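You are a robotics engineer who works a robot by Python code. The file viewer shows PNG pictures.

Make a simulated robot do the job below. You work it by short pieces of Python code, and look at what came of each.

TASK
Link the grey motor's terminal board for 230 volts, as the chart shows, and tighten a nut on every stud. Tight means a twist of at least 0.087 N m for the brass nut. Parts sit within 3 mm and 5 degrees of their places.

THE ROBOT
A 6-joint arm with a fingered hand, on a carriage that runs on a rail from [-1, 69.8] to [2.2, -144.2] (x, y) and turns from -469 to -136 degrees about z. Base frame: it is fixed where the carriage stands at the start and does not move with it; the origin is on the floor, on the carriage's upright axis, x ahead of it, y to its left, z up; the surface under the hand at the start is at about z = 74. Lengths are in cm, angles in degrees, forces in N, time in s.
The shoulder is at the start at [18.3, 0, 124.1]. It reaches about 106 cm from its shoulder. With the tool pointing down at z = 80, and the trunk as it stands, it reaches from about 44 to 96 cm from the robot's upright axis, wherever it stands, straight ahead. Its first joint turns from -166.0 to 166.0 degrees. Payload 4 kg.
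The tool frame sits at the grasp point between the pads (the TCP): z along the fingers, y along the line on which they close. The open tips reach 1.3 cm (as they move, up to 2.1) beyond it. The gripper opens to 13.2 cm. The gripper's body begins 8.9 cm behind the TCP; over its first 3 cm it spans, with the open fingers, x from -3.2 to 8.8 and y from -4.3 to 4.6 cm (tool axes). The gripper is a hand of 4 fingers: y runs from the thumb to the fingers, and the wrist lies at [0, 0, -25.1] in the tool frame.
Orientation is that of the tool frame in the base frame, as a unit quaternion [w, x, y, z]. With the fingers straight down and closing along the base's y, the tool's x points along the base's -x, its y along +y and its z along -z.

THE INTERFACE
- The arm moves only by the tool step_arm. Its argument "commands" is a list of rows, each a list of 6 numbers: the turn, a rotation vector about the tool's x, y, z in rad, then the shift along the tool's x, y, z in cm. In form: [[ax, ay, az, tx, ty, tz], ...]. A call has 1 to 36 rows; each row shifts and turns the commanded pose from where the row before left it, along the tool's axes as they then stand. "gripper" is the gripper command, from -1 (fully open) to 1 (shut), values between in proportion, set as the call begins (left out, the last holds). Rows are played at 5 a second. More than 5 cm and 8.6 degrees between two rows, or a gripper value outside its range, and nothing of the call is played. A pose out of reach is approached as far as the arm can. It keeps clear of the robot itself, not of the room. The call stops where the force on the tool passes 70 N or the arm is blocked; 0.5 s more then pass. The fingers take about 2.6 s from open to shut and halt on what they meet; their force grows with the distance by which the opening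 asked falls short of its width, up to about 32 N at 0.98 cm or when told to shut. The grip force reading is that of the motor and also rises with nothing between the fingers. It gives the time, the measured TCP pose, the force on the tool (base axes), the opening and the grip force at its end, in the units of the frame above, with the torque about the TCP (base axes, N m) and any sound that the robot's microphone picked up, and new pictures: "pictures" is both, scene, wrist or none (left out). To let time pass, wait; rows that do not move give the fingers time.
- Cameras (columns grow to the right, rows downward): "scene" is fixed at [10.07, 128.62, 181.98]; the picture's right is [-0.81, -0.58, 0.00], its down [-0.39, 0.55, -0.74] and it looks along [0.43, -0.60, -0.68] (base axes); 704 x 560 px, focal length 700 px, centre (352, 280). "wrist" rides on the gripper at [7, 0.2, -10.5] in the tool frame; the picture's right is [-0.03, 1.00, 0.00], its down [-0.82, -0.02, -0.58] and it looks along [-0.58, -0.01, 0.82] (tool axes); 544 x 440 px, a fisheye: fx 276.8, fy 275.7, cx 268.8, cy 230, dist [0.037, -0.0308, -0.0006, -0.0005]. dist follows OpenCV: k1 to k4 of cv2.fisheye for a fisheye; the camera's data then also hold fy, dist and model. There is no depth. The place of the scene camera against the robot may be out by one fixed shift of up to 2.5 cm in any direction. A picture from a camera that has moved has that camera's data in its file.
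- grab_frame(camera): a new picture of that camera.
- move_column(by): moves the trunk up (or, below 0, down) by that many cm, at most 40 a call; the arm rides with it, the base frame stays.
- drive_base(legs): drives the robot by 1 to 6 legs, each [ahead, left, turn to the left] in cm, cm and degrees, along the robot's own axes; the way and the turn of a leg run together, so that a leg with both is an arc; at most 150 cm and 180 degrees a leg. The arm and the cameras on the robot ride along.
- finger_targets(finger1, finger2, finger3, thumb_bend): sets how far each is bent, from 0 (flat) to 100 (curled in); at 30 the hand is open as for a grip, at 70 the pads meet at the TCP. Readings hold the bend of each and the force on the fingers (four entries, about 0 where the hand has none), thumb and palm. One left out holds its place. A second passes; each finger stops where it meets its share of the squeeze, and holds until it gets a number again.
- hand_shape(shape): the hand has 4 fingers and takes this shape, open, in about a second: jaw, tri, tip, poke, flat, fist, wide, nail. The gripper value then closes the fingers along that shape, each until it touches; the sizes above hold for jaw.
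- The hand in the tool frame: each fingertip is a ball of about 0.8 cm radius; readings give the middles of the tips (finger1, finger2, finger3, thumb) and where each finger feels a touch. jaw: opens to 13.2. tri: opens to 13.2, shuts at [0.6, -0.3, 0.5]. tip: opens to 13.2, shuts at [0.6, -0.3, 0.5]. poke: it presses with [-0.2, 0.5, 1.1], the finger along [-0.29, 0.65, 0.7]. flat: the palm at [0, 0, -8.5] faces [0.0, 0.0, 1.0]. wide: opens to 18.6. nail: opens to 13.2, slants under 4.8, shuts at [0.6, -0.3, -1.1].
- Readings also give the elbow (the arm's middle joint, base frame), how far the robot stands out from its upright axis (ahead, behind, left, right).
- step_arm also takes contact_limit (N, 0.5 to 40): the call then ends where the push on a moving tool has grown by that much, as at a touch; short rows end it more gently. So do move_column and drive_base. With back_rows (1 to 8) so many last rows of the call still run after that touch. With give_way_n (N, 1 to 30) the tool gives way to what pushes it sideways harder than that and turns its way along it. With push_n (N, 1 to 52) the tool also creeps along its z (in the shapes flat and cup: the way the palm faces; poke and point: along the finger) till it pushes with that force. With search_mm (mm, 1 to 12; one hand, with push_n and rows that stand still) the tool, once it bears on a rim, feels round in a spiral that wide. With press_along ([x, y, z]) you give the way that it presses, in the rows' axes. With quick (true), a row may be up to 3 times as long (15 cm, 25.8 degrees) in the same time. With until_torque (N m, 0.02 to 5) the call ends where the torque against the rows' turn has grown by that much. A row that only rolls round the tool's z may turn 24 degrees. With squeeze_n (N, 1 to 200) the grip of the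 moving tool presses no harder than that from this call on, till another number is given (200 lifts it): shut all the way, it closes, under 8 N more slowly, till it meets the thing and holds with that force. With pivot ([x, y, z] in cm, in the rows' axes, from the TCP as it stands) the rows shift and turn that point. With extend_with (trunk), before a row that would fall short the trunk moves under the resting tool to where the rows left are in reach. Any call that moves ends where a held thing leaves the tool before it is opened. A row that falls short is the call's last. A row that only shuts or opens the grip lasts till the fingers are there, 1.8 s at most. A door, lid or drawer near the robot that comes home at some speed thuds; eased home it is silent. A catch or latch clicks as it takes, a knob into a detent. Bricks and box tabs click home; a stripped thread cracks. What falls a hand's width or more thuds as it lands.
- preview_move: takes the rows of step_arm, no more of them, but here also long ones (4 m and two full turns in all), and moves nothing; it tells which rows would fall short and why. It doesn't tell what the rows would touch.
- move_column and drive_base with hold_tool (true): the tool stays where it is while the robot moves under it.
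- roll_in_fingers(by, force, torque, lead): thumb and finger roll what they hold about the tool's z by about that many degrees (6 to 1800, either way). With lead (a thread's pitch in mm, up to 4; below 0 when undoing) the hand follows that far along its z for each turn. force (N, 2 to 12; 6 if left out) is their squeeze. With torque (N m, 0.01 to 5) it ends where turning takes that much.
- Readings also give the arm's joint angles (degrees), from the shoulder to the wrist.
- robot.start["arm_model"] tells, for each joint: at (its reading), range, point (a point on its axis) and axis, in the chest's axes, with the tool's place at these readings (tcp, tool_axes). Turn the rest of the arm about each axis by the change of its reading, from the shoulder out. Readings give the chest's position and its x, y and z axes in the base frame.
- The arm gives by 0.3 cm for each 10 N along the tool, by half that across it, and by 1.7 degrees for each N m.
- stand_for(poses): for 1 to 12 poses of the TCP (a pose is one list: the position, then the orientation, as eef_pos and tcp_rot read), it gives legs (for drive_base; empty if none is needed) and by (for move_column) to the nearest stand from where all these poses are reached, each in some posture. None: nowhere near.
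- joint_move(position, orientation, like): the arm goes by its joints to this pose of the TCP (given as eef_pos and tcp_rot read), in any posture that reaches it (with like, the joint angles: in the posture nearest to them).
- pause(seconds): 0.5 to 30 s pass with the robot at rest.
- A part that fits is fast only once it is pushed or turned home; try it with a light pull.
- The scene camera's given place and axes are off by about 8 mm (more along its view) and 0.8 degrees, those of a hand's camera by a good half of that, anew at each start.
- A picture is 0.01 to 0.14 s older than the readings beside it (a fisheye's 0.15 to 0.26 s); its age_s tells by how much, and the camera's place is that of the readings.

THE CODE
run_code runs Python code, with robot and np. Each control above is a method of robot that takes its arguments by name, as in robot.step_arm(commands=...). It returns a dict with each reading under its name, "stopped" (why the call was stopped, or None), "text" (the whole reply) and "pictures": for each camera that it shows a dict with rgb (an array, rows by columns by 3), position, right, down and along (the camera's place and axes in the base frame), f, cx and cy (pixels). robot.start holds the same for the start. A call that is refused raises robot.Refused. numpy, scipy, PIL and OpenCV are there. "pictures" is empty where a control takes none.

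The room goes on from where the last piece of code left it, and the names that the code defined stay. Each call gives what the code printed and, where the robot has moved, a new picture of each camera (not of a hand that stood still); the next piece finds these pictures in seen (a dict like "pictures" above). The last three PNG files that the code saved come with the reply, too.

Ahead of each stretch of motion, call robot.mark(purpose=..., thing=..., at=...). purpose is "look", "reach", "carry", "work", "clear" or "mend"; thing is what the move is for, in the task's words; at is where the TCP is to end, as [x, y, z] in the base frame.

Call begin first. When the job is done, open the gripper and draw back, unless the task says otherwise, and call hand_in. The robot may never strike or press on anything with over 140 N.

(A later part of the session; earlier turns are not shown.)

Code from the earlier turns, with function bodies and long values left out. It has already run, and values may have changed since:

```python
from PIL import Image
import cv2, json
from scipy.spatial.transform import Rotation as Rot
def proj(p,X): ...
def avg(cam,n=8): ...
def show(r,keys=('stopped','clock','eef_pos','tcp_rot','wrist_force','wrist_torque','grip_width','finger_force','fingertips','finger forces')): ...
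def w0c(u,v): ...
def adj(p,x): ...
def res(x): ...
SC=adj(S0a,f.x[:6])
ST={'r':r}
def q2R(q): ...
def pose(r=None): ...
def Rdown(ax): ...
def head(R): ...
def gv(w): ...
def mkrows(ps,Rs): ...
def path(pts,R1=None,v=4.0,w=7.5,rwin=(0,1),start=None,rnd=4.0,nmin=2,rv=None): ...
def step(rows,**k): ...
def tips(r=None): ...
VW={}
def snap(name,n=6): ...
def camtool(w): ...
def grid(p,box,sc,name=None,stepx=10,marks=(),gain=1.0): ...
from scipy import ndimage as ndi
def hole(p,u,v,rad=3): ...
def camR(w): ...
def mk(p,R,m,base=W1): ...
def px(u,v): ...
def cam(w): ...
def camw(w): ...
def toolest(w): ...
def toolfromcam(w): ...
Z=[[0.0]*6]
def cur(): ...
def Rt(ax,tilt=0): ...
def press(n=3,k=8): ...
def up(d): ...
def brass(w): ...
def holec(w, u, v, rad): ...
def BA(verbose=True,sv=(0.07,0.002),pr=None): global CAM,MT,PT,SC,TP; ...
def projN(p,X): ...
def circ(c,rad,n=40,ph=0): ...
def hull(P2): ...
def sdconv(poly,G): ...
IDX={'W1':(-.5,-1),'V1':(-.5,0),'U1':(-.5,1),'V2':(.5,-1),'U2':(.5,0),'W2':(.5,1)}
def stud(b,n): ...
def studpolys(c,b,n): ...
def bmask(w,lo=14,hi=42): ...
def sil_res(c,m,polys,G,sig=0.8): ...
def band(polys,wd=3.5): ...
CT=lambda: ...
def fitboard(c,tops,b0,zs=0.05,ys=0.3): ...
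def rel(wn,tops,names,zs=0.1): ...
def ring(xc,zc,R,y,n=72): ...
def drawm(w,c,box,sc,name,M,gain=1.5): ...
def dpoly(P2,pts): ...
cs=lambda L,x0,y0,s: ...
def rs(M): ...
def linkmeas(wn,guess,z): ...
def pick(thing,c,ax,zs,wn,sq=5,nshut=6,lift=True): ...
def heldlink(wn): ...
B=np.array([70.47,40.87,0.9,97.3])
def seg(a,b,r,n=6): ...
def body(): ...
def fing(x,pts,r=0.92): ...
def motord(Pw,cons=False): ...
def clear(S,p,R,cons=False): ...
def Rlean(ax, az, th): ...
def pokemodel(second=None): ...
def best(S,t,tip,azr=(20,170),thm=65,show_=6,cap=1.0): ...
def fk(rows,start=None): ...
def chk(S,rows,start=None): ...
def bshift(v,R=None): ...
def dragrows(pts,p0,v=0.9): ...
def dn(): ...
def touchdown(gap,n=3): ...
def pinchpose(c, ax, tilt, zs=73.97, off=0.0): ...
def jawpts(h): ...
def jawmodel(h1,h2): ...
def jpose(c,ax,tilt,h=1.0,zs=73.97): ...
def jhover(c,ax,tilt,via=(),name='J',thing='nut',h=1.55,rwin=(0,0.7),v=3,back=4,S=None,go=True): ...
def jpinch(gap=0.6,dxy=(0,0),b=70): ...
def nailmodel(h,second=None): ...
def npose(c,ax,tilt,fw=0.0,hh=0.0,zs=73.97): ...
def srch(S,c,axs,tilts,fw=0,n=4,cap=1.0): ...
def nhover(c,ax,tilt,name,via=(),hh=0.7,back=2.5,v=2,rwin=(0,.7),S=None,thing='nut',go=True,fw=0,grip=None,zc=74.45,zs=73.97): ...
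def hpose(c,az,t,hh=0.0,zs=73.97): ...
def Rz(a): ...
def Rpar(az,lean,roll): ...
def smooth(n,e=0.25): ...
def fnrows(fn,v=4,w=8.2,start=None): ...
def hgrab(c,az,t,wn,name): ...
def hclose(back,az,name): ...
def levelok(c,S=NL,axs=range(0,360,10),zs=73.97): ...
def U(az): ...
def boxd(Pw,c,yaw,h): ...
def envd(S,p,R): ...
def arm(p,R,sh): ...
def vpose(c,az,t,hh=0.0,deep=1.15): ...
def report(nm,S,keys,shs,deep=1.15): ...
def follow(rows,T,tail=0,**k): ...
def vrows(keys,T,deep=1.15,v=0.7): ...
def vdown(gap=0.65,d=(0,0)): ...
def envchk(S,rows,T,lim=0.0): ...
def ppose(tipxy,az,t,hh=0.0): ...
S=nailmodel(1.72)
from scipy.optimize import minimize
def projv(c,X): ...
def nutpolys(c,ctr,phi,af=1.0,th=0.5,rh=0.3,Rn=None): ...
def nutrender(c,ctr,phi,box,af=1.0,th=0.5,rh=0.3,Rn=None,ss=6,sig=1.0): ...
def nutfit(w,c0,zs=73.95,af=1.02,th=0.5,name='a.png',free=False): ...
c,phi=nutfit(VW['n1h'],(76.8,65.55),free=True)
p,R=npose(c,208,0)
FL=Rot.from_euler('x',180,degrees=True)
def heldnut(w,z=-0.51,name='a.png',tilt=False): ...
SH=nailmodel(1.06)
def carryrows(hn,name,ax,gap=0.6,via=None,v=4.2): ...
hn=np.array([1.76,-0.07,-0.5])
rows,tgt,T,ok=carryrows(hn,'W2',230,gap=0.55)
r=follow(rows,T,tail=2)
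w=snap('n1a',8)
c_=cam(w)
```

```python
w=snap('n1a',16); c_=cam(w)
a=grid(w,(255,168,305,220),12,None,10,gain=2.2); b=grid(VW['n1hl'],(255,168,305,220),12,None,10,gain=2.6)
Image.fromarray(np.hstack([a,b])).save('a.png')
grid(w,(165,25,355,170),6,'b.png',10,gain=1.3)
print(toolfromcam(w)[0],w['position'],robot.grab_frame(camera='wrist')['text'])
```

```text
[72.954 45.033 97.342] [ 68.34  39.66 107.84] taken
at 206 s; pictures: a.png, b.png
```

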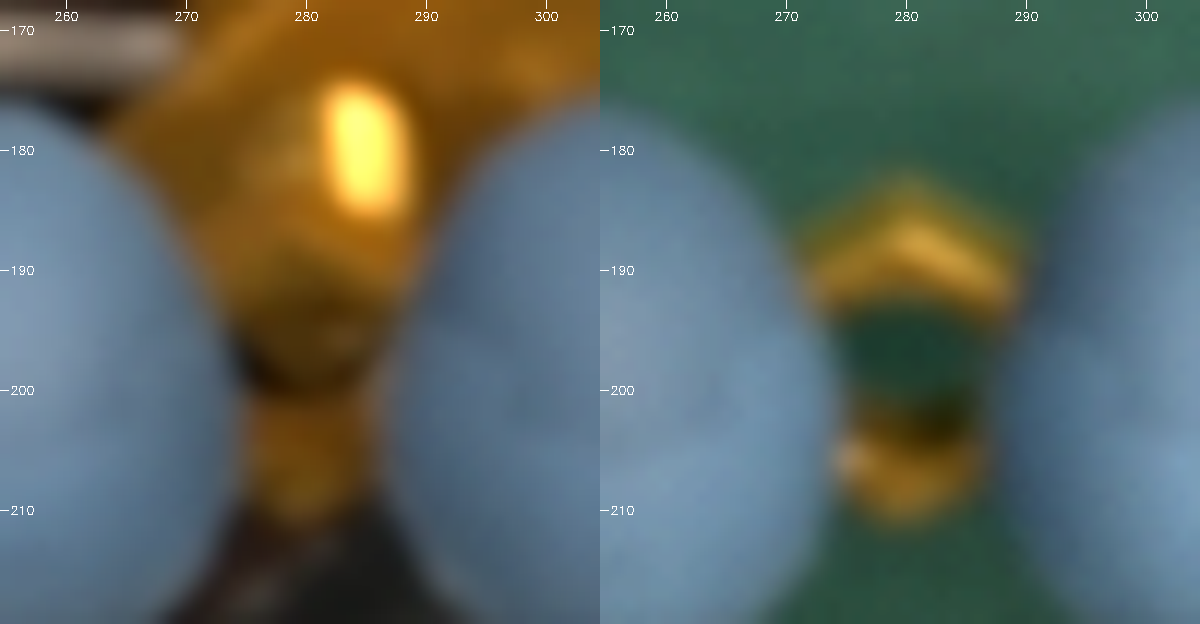

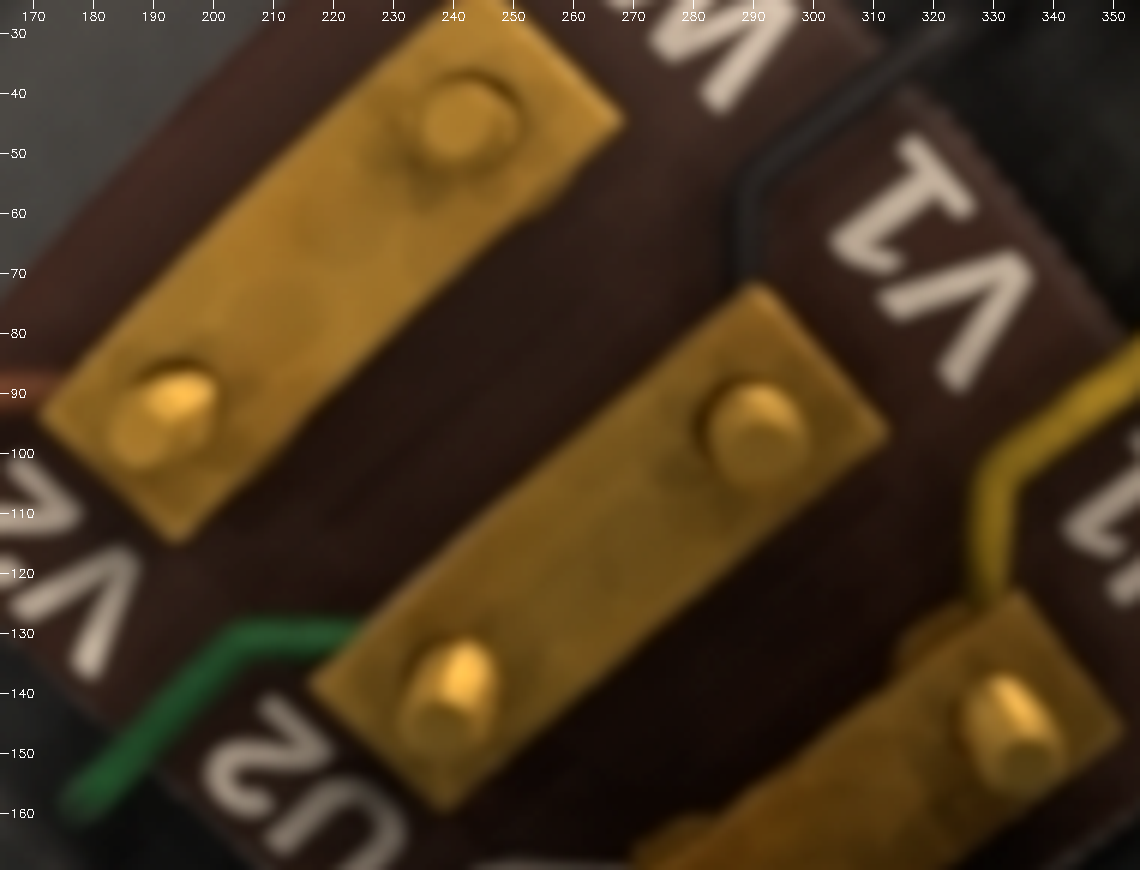

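```python
tops={'W1':(240.3,45.3),'V1':(290.8,99.6),'U1':(334.2,151.3),'V2':(187.3,97.3),'U2':(237.8,144.7)}
o=rel('n1a',tops,['W2'],zs=0.3)
x,e=fitboard(cam(w),tops,[70.52,40.88,0.8,97.3],zs=0.3,ys=0.3); print(x)
print(proj(cam(w),[*stud(x,'W2'),x[3]]))
for z in(-0.5,-0.4,-0.3): heldnut(VW['n1hl'],z=z,name=None,tilt=True)
```

```text
n1a [70.409 40.896  0.702 97.247] [-1.1  0.8 -0.  -0.8  0.6 -0.1  0.9 -0.8 -0.2  1.  -0.7 -0.2] 
 [[1.769 0.061 0.093]]
[70.41  40.896  0.634 97.247]
[282.801 190.436]
held [ 1.772 -0.073] turn -0.9 tilt -7.6 rms 4.74
held [ 1.725 -0.076] turn 2.2 tilt -7.6 rms 4.8
held [ 1.671 -0.066] turn 3.5 tilt -6.3 rms 4.85
at 206 s; pictures: none, as the robot has not moved
```

```python
robot.mark(purpose='carry',thing='nut',at=(pose()[0]+[0,0,-0.4]).tolist())
r=step([[0,0,0,0.05,0.13,0.08]]+[[0,0,0,0,0,0.1]]*5,contact_limit=2.5); show(r); print(r['touch'])
r=robot.pause(seconds=0.5); ST['r']=r; show(r); print(r.get('mean force'))
w=snap('n1b',12)
a=grid(w,(255,168,305,220),12,None,10,gain=2.2); b=grid(VW['n1a'],(255,168,305,220),12,None,10,gain=2.2)
Image.fromarray(np.hstack([a,b])).save('a.png')
```

```text
stopped: None | clock: 207.0 | eef_pos: [72.82, 45.11, 96.98] | tcp_rot: [0.001, -0.424, 0.906, -0.001] | wrist_force: [-0.1, -0.3, -0.6] | wrist_torque: [0.0, 0.03, 0.0] | grip_width: 0.34 | finger_force: 5.3 | fingertips: [[1.84, 0.91, -1.02], [-1.77, 0.6, -1.26], [-1.85, -0.61, -1.2], [1.76, -1.12, -1.1]] | finger forces: [3.8, 0.0, 0.0, 0.1, 3.9, 0.0]
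[[1.83, 0.37, -0.42], None, None, [1.75, -0.61, -0.42]]
stopped: None | clock: 207.5 | eef_pos: [72.82, 45.11, 96.98] | tcp_rot: [0.001, -0.424, 0.906, -0.001] | wrist_force: [0.8, -0.3, -0.5] | wrist_torque: [0.0, -0.02, -0.02] | grip_width: 0.34 | finger_force: 5.1 | fingertips: [[1.84, 0.91, -1.02], [-1.77, 0.6, -1.26], [-1.85, -0.61, -1.2], [1.76, -1.12, -1.1]] | finger forces: [3.8, 0.0, 0.0, 0.0, 3.9, 0.0]
[0.21, -0.28, 0.14]
at 208 s; pictures: scene, wrist, a.png
```

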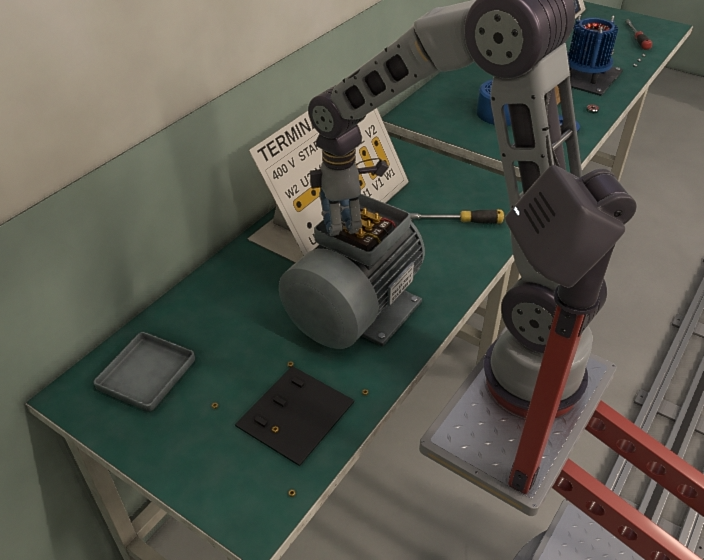

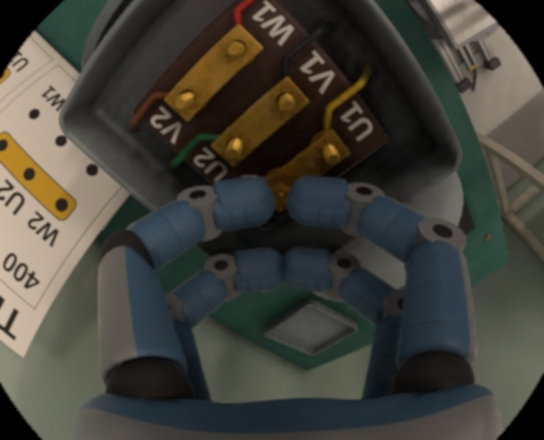

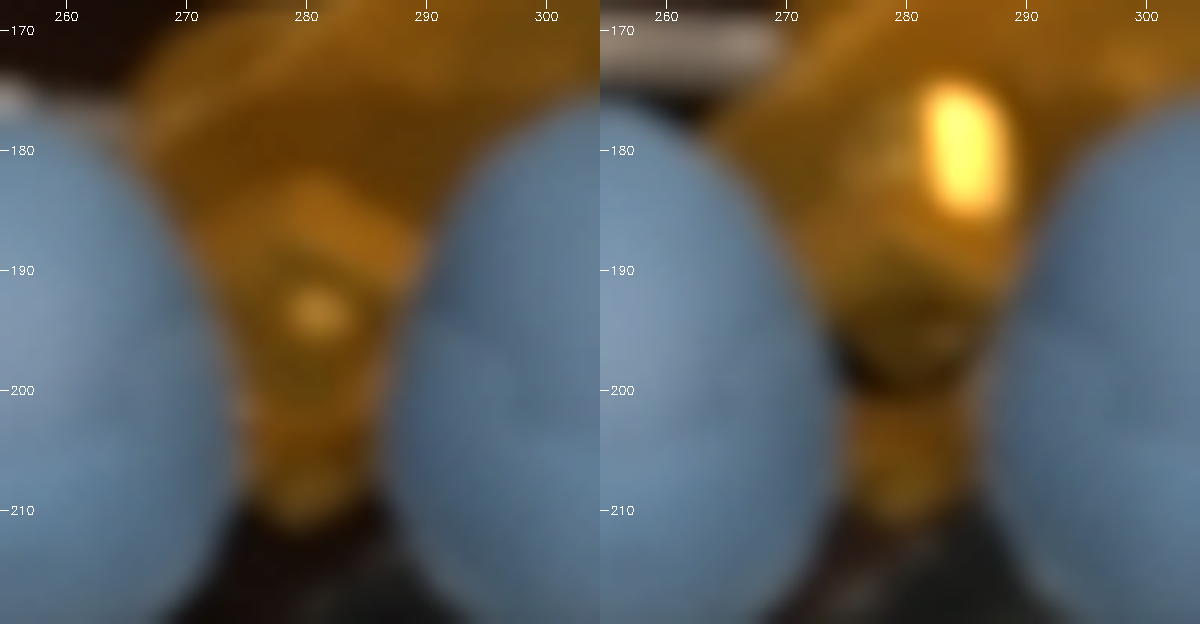

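```python
r=step([[0,0,0,0,0,0.08]]*5,contact_limit=2.5); show(r); print(r['touch'])
r=robot.pause(seconds=0.5); ST['r']=r; show(r); print(r.get('mean force'))
w=snap('n1c',12)
a=grid(w,(255,168,305,220),12,None,10,gain=2.2); b=grid(VW['n1b'],(255,168,305,220),12,None,10,gain=2.2)
Image.fromarray(np.hstack([a,b])).save('a.png')
```

```text
stopped: stopped in row 4: the force on the tool changed by as much as was asked; the commanded pose now lies on the row's line, as far along as the tool got | clock: 208.8 | eef_pos: [72.69, 45.04, 96.72] | tcp_rot: [0.001, -0.424, 0.906, -0.001] | wrist_force: [-2.0, -0.7, 0.4] | wrist_torque: [0.01, 0.04, -0.01] | grip_width: 0.34 | finger_force: 4.4 | fingertips: [[1.84, 0.91, -1.02], [-1.77, 0.6, -1.26], [-1.85, -0.61, -1.2], [1.76, -1.12, -1.1]] | finger forces: [4.2, 0.0, 0.0, 0.0, 3.5, 0.0]
[[1.82, 0.42, -0.39], None, None, [1.8, -0.64, -0.43]]
stopped: None | clock: 209.4 | eef_pos: [72.69, 45.04, 96.72] | tcp_rot: [0.001, -0.424, 0.906, -0.001] | wrist_force: [-1.5, 0.6, 0.2] | wrist_torque: [0.03, 0.02, -0.04] | grip_width: 0.34 | finger_force: 5.1 | fingertips: [[1.84, 0.91, -1.02], [-1.77, 0.6, -1.26], [-1.85, -0.61, -1.2], [1.76, -1.12, -1.1]] | finger forces: [4.3, 0.0, 0.0, 0.0, 3.5, 0.0]
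[-1.98, -0.72, -0.08]
at 209 s; pictures: scene, wrist, a.png
```

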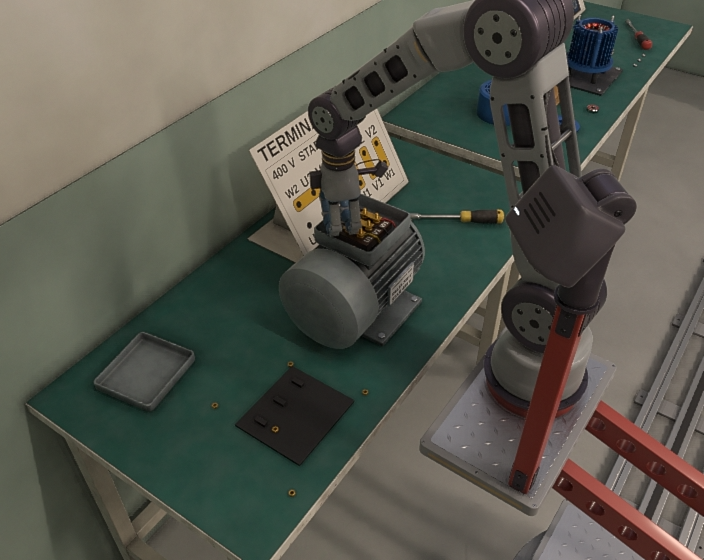

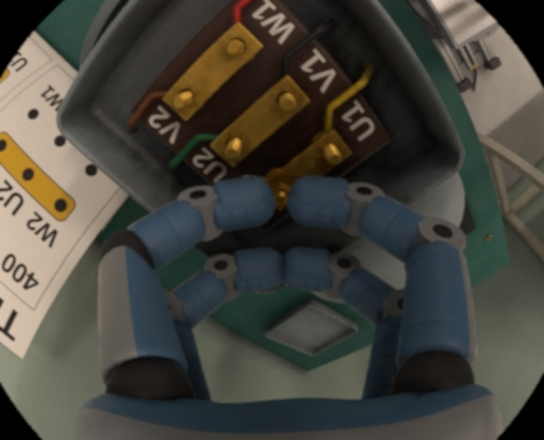

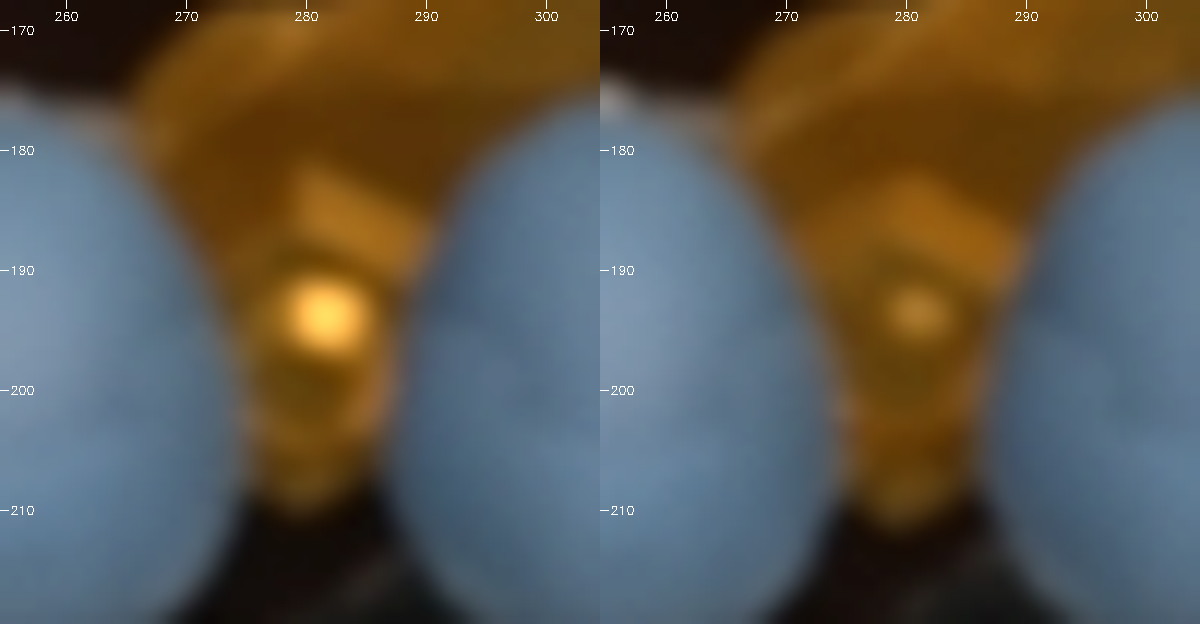

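```python
r=step([bshift([-0.06,-0.02,-0.02])]+Z*4,push_n=2); show(r); print(r['touch'],r.get('mean force'))
w=snap('n1d',12)
a=grid(w,(255,168,305,220),12,None,10,gain=2.2); b=grid(VW['n1c'],(255,168,305,220),12,None,10,gain=2.2)
Image.fromarray(np.hstack([a,b])).save('a.png')
```

```text
stopped: None | clock: 210.5 | eef_pos: [72.69, 45.04, 96.71] | tcp_rot: [0.0, -0.424, 0.906, -0.002] | wrist_force: [-0.4, 0.6, 1.3] | wrist_torque: [-0.04, 0.02, -0.02] | grip_width: 0.32 | finger_force: 5.4 | fingertips: [[1.84, 0.91, -1.02], [-1.77, 0.6, -1.26], [-1.85, -0.61, -1.2], [1.76, -1.12, -1.1]] | finger forces: [4.9, 0.1, 0.0, 0.0, 4.7, 0.0]
[[1.83, 0.42, -0.39], None, None, [1.79, -0.64, -0.38]] [-0.67, 0.11, 2.65]
at 211 s; pictures: scene, wrist, a.png
```

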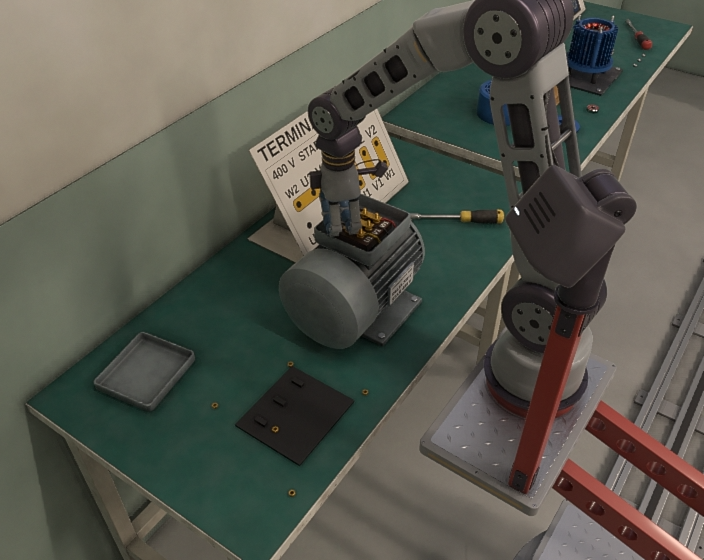

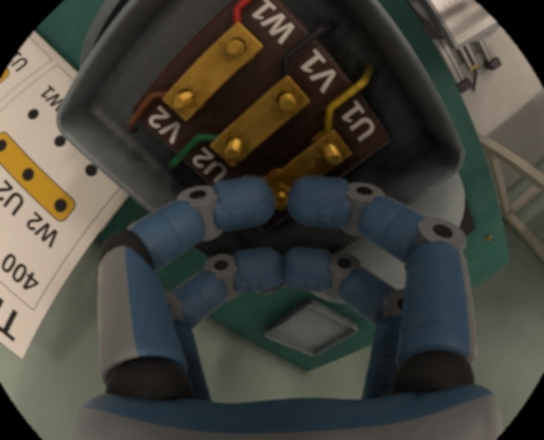

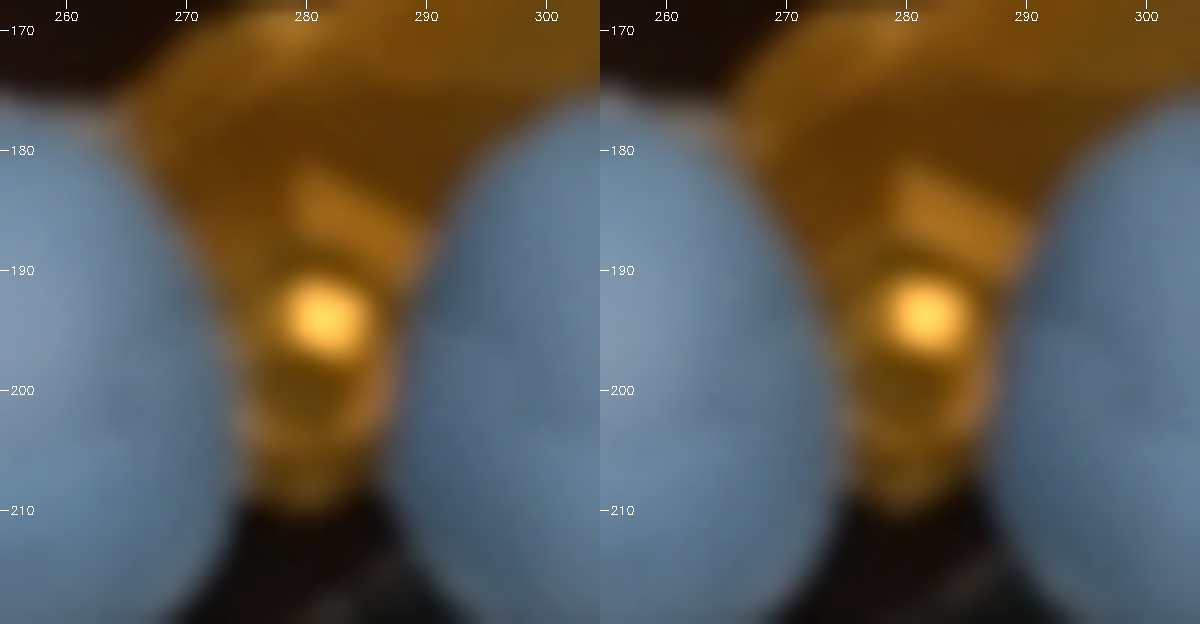

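```python
robot.mark(purpose='work',thing='nut',at=pose()[0].tolist())
r=robot.roll_in_fingers(by=40,force=6,torque=0.1,lead=1.0); ST['r']=r; print(r['text'])
w=snap('n1e',12)
a=grid(w,(245,160,315,230),9,None,10,gain=2.0); b=grid(VW['n1d'],(245,160,315,230),9,None,10,gain=2.0)
Image.fromarray(np.hstack([a,b])).save('a.png')
```

```text
clock: 227.2
eef_pos: [73.07, 44.48, 96.85]
tcp_rot: [0.003, -0.241, 0.97, -0.001]
wrist_force: [0.7, -1.5, 0.4]
mean force: [1.51, -3.54, -0.14]
wrist_torque: [0.0, 0.02, 0.04]
grip_width: 0.0
finger_force: 13.3
shape: nail
bend: [79.0, 76.0, 76.0, 59.0]
finger forces: [0.0, 0.1, 0.0, 0.0, 0.1, 0.0]
fingertips: [[1.81, -0.01, -1.38], [-1.79, 0.47, -1.11], [-1.73, -0.54, -1.1], [1.74, -1.06, -1.0]]
joint angles: [4.7, 13.2, 0.0, 119.4, -0.1, 47.1, -122.5]
elbow: [43.0, 46.99, 144.58]
trunk travel left (down, up): [-35.7, 27.1]
robot x, y, heading: [-0.9, 47.99, -0.2]
stands out: [79.1, 30.0, 44.8, 215.5]
chest position: [29.14, 48.1, 104.23]
chest axes: [[1.0, 0.0001, 0.0], [-0.0001, 1.0, 0.0], [0.0, 0.0, 1.0]]
fingers rolled: 16.0
strokes: 2
stopped: the grip shut on nothing
at 227 s; pictures: scene, wrist, a.png
```

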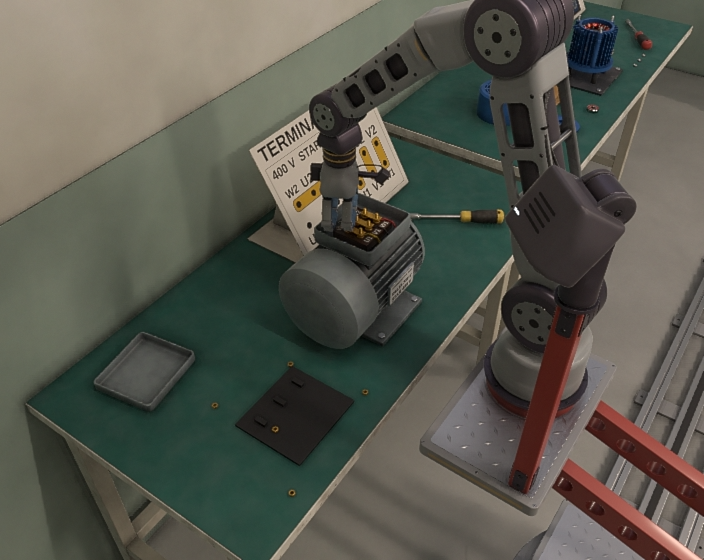

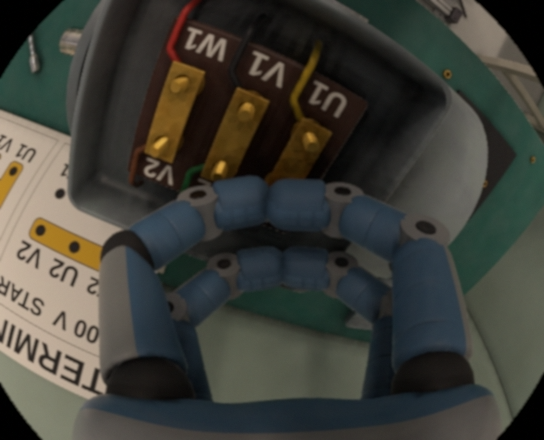

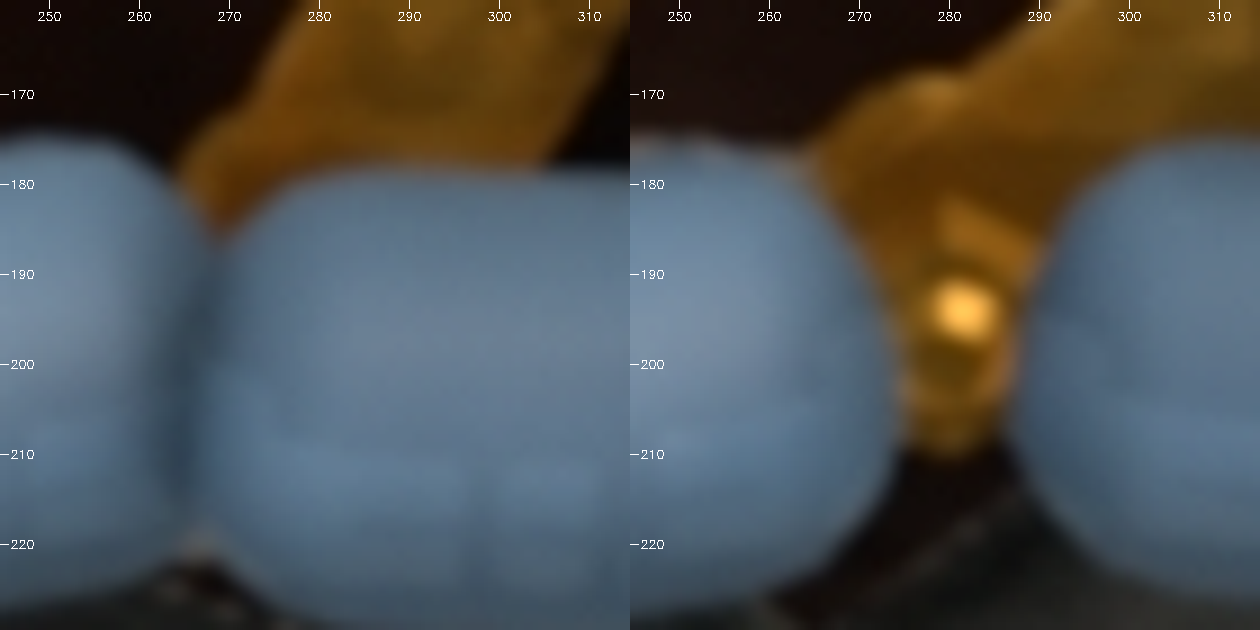

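```python
r=robot.pause(seconds=0.5); ST['r']=r; print(r['text'])
w=snap('n1f',12); s=avg('scene',10)
grid(w,(170,110,390,300),5,'a.png',10,[proj(cam(w),[71.77,43.72,z]) for z in(97.25,96.2)],1.6)
grid(s,(310,190,400,260),12,'b.png',10,[proj(SC,[71.77,43.72,97.25])],1.6)
T=toolfromcam(w); print(T[1].inv().apply(np.array([71.77,43.72,97.25])-T[0]))
```

```text
clock: 227.8
eef_pos: [73.07, 44.48, 96.88]
tcp_rot: [0.003, -0.241, 0.97, -0.001]
wrist_force: [1.0, -0.9, 0.9]
mean force: [0.97, -1.33, -0.14]
wrist_torque: [-0.01, 0.0, 0.04]
grip_width: 0.0
finger_force: 6.7
shape: nail
bend: [78.0, 76.0, 76.0, 59.0]
finger forces: [0.0, 0.0, 0.1, 0.1, 0.0, 0.1]
fingertips: [[1.85, 0.16, -1.32], [-1.79, 0.47, -1.11], [-1.73, -0.54, -1.1], [1.74, -1.06, -1.0]]
joint angles: [4.7, 13.2, 0.0, 119.4, -0.1, 47.2, -122.4]
elbow: [42.46, 47.05, 144.2]
trunk travel left (down, up): [-35.7, 27.1]
robot x, y, heading: [-0.9, 47.99, -0.2]
stands out: [79.1, 30.0, 44.8, 215.5]
chest position: [29.14, 48.1, 104.23]
chest axes: [[1.0, 0.0, 0.0], [0.0, 1.0, 0.0], [0.0, 0.0, 1.0]]
[ 1.464 -0.081 -0.36 ]
at 228 s; pictures: scene, wrist, a.png, b.png
```

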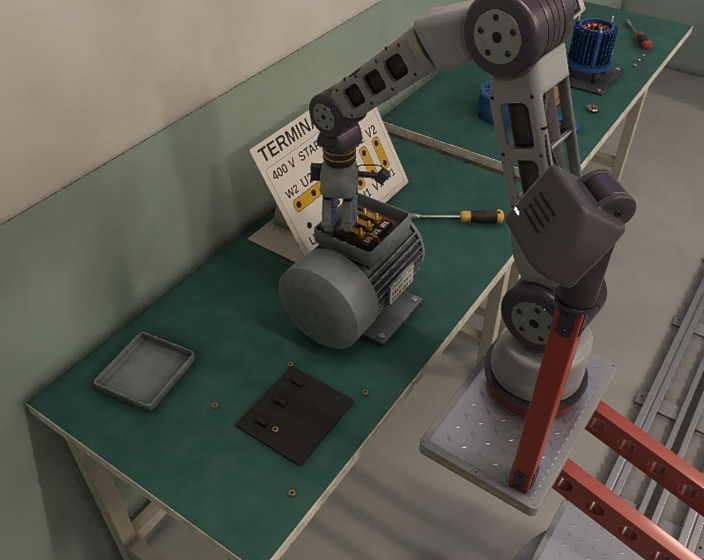

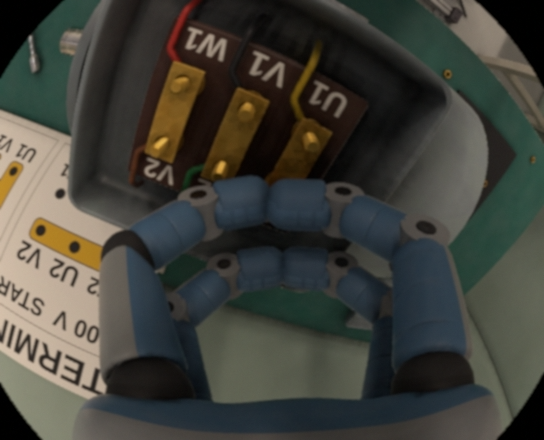

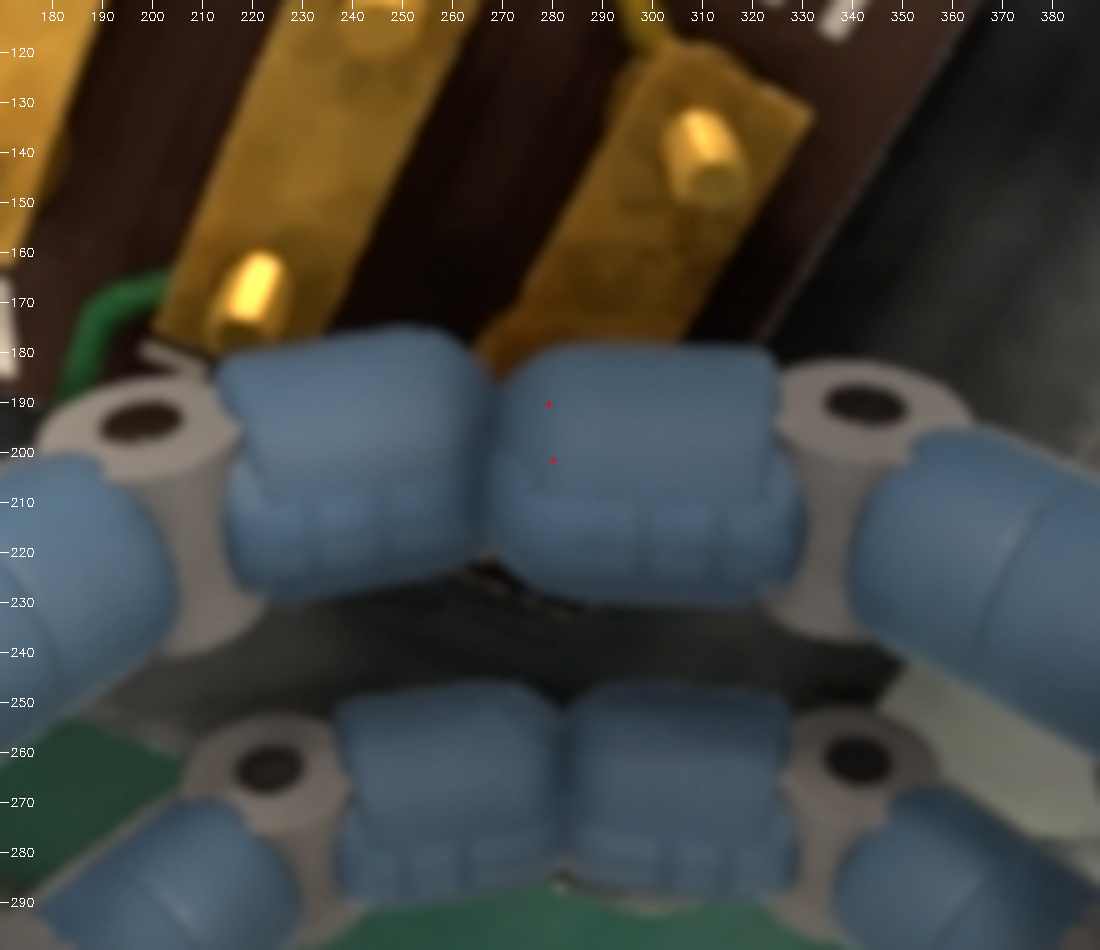

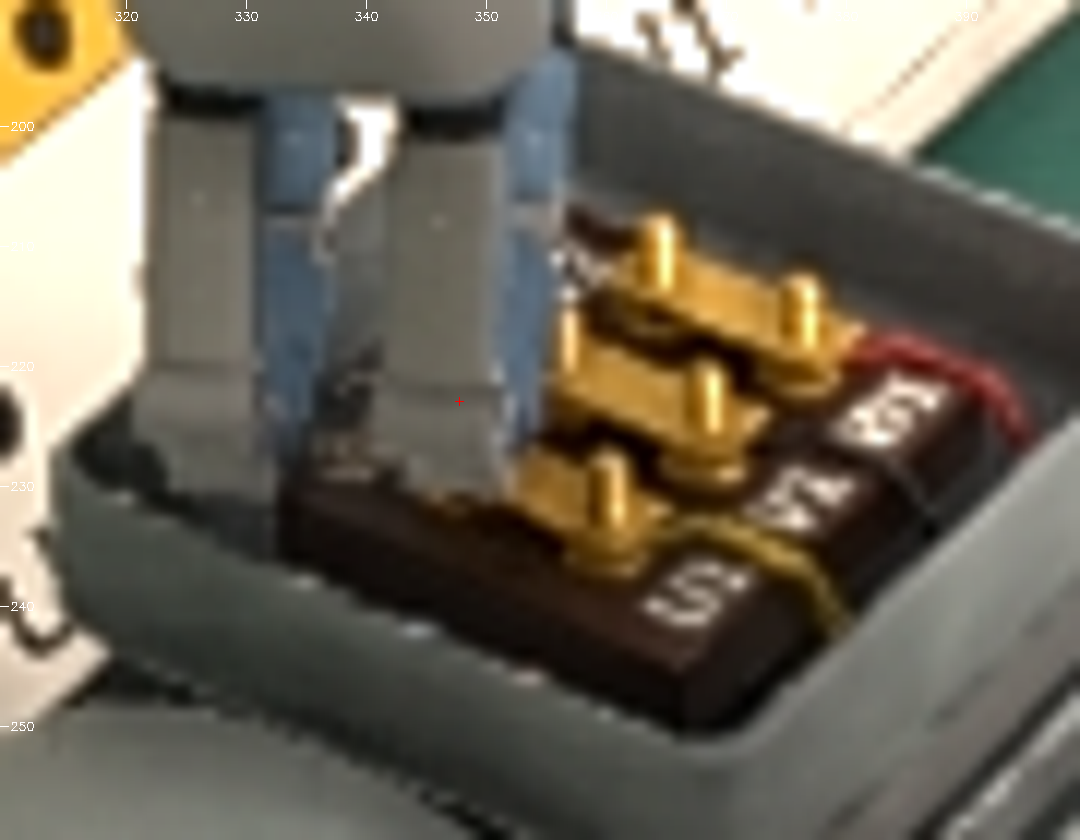

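```python
robot.mark(purpose='mend',thing='nut',at=pose()[0].tolist())
r=step(Z*4,gripper=gv(1.0),squeeze_n=10); show(r); print(r.get('touch'),r.get('mean force'))
w=snap('n1g',12)
grid(w,(245,160,315,230),12,'a.png',10,gain=2.0)
grid(w,(140,60,340,210),5,'b.png',10,[proj(cam(w),[*stud([70.41,40.896,0.7],n),97.25]) for n in IDX],gain=1.3)
```

```text
stopped: None | clock: 229.3 | eef_pos: [73.07, 44.48, 96.88] | tcp_rot: [0.003, -0.24, 0.971, -0.001] | wrist_force: [-0.6, 0.1, -0.1] | wrist_torque: [-0.03, -0.01, -0.01] | grip_width: 0.95 | finger_force: 0.0 | fingertips: [[1.87, 1.25, -1.19], [-1.87, 1.2, -1.17], [-1.75, -1.26, -1.04], [1.75, -1.3, -1.12]] | finger forces: [0.0, 0.1, 0.0, 0.1, 0.0, 0.0]
None [0.19, -0.61, 0.06]
at 229 s; pictures: scene, wrist, a.png, b.png
```

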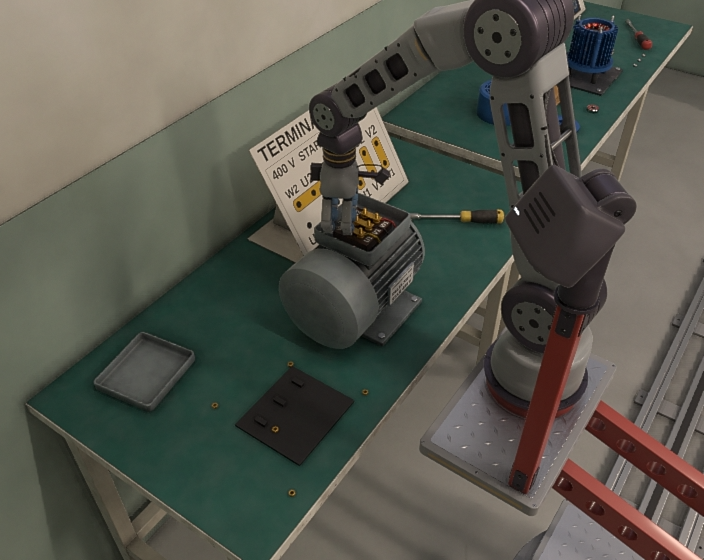

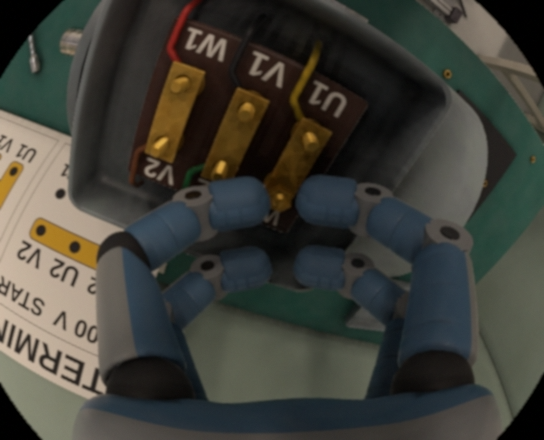

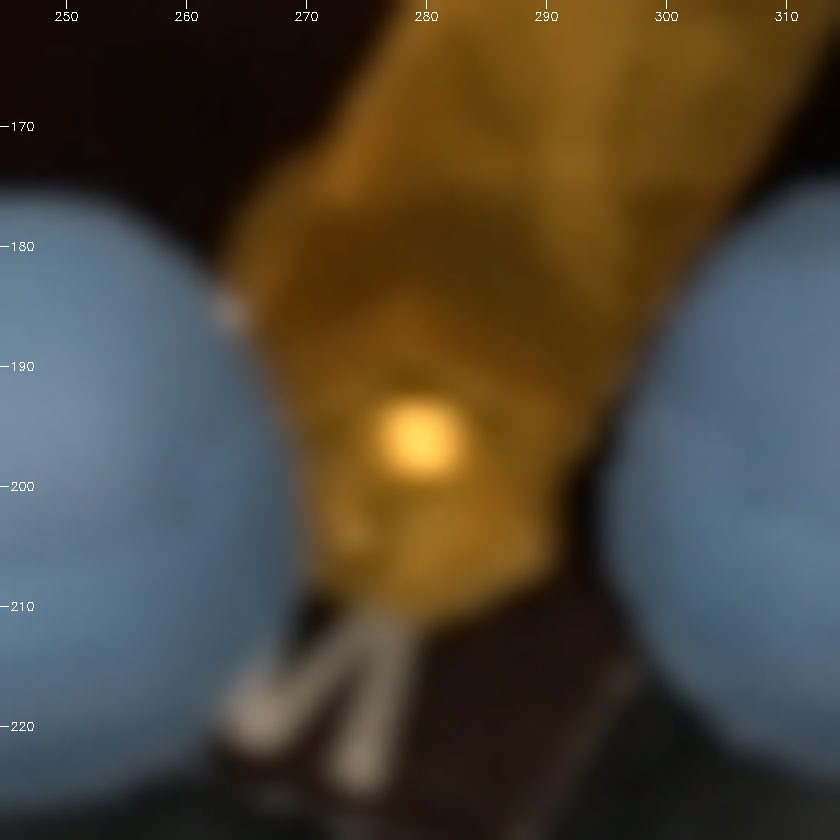

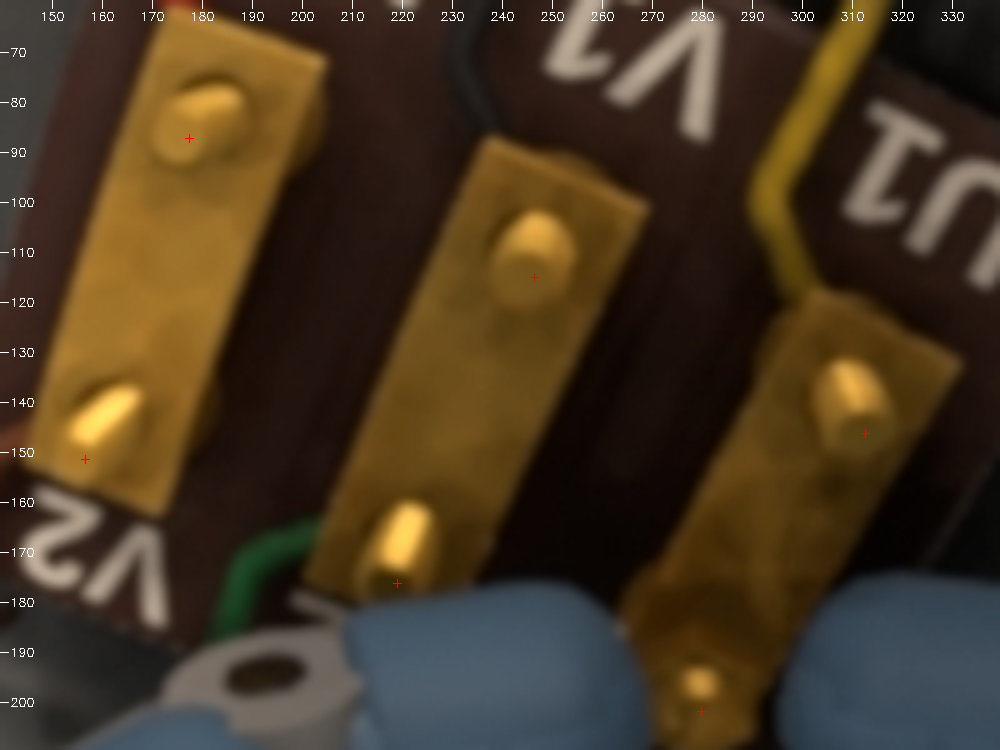

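```python
tops={'W1':(176.3,87.3),'V1':(244.7,115.3),'U1':(311.3,146.3),'V2':(155.3,151.5),'U2':(217.5,176.3)}
o=rel('n1g',tops,['W2'],zs=0.5)[0]
w=VW['n1g']; ims=[]
for dz in(0.0,0.15,0.3):
    ims.append(grid(w,(260,176,300,220),9,None,10,nutpolys(CT(),np.r_[o[:2],o[2]-dz+0.25],30,1.02,0.5,Rn=FL)[:3],2.2))
Image.fromarray(np.hstack(ims)).save('a.png')
w=VW['n1d']; grid(w,(150,30,350,180),5,'b.png',10,[proj(cam(w),[*stud([70.41,40.896,0.7],n),97.25]) for n in IDX],gain=1.3)
```

```text
n1g [70.439 40.854  0.716 97.257] [-0.7  0.2  0.4 -0.5 -0.3 -0.1  0.3  0.2  0.3  0.2 -0.6 -0.1] 
 [[ 1.456 -0.14  -0.367]]
at 229 s; pictures: a.png, b.png
```

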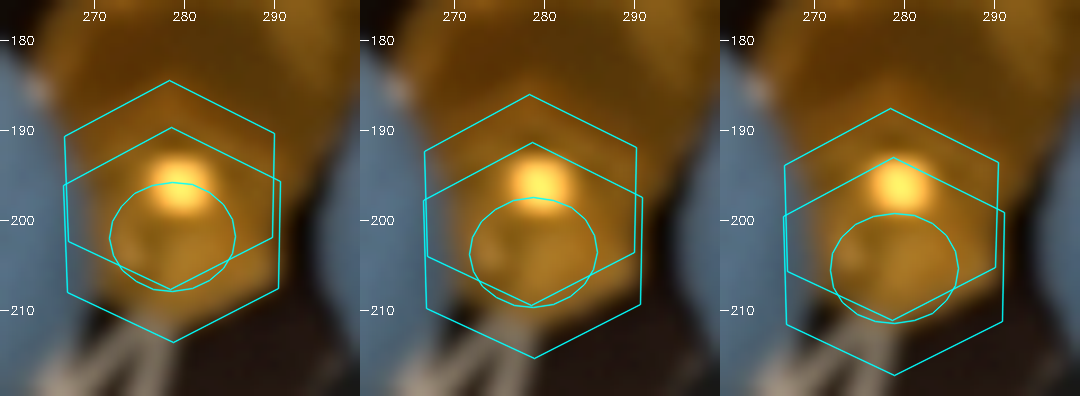

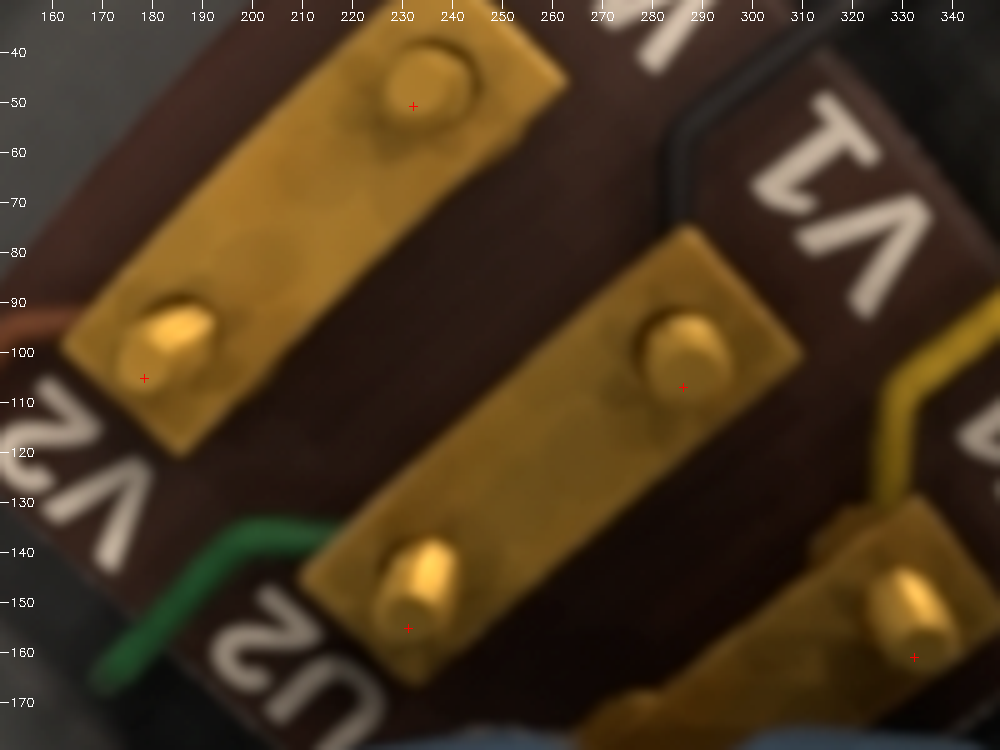

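```python
def relrows(s0,seq):
    # s0: stud (x,y) in the tool frame now; seq: (stud x, stud y, turn about tool z in deg, sink) from now
    ps=[np.zeros(3)]; Rs=[Rot.identity()]
    for x,y,a,dz in seq:
        R=Rot.from_euler('z',a,degrees=True); ps.append(np.r_[s0[0],s0[1],dz]-R.apply([x,y,0])); Rs.append(R)
    return mkrows(ps,Rs)
robot.mark(purpose='reach',thing='nut',at=[73.05,44.97,96.0])
r=step(relrows(o,[(1.62,-0.05,-6,0.05),(1.76,-0.02,-12,0.2),(1.8,-0.02,-17,0.45)]+[(1.8,-0.02,-17,0.45+0.12*i) for i in range(1,6)]),contact_limit=3); show(r); print(r.get('touch'))
r=robot.pause(seconds=0.5); ST['r']=r; show(r); print(r.get('touch'),r.get('mean force'))
w=snap('n1i',12)
grid(w,(245,160,315,230),12,'a.png',10,gain=2.0)
grid(w,(150,30,350,190),5,'b.png',10,[proj(cam(w),[*stud([70.42,40.88,0.7],n),97.25]) for n in IDX],gain=1.3)
```

```text
stopped: stopped in row 7: the force on the tool changed by as much as was asked; the commanded pose now lies on the row's line, as far along as the tool got | clock: 231.2 | eef_pos: [73.11, 44.89, 96.18] | tcp_rot: [0.002, -0.38, 0.925, -0.001] | wrist_force: [0.0, -0.4, 1.4] | wrist_torque: [0.01, 0.01, -0.03] | grip_width: 0.96 | finger_force: 0.0 | fingertips: [[1.81, 1.27, -1.04], [-1.87, 1.2, -1.17], [-1.75, -1.26, -1.04], [1.75, -1.3, -1.12]] | finger forces: [0.2, 0.6, 0.0, 0.0, 0.1, 0.0]
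[None, [-1.93, 2.34, -0.63], None, None]
stopped: None | clock: 231.8 | eef_pos: [73.11, 44.89, 96.19] | tcp_rot: [0.002, -0.38, 0.925, -0.001] | wrist_force: [-0.6, -0.2, -1.2] | wrist_torque: [0.02, -0.03, 0.0] | grip_width: 0.96 | finger_force: 0.1 | fingertips: [[1.81, 1.27, -1.04], [-1.87, 1.2, -1.17], [-1.75, -1.26, -1.04], [1.75, -1.3, -1.12]] | finger forces: [0.1, 0.5, 0.0, 0.0, 0.1, 0.0]
[None, [-1.92, 2.31, -0.62], None, None] [-0.09, 0.07, 0.35]
at 232 s; pictures: scene, wrist, a.png, b.png
```

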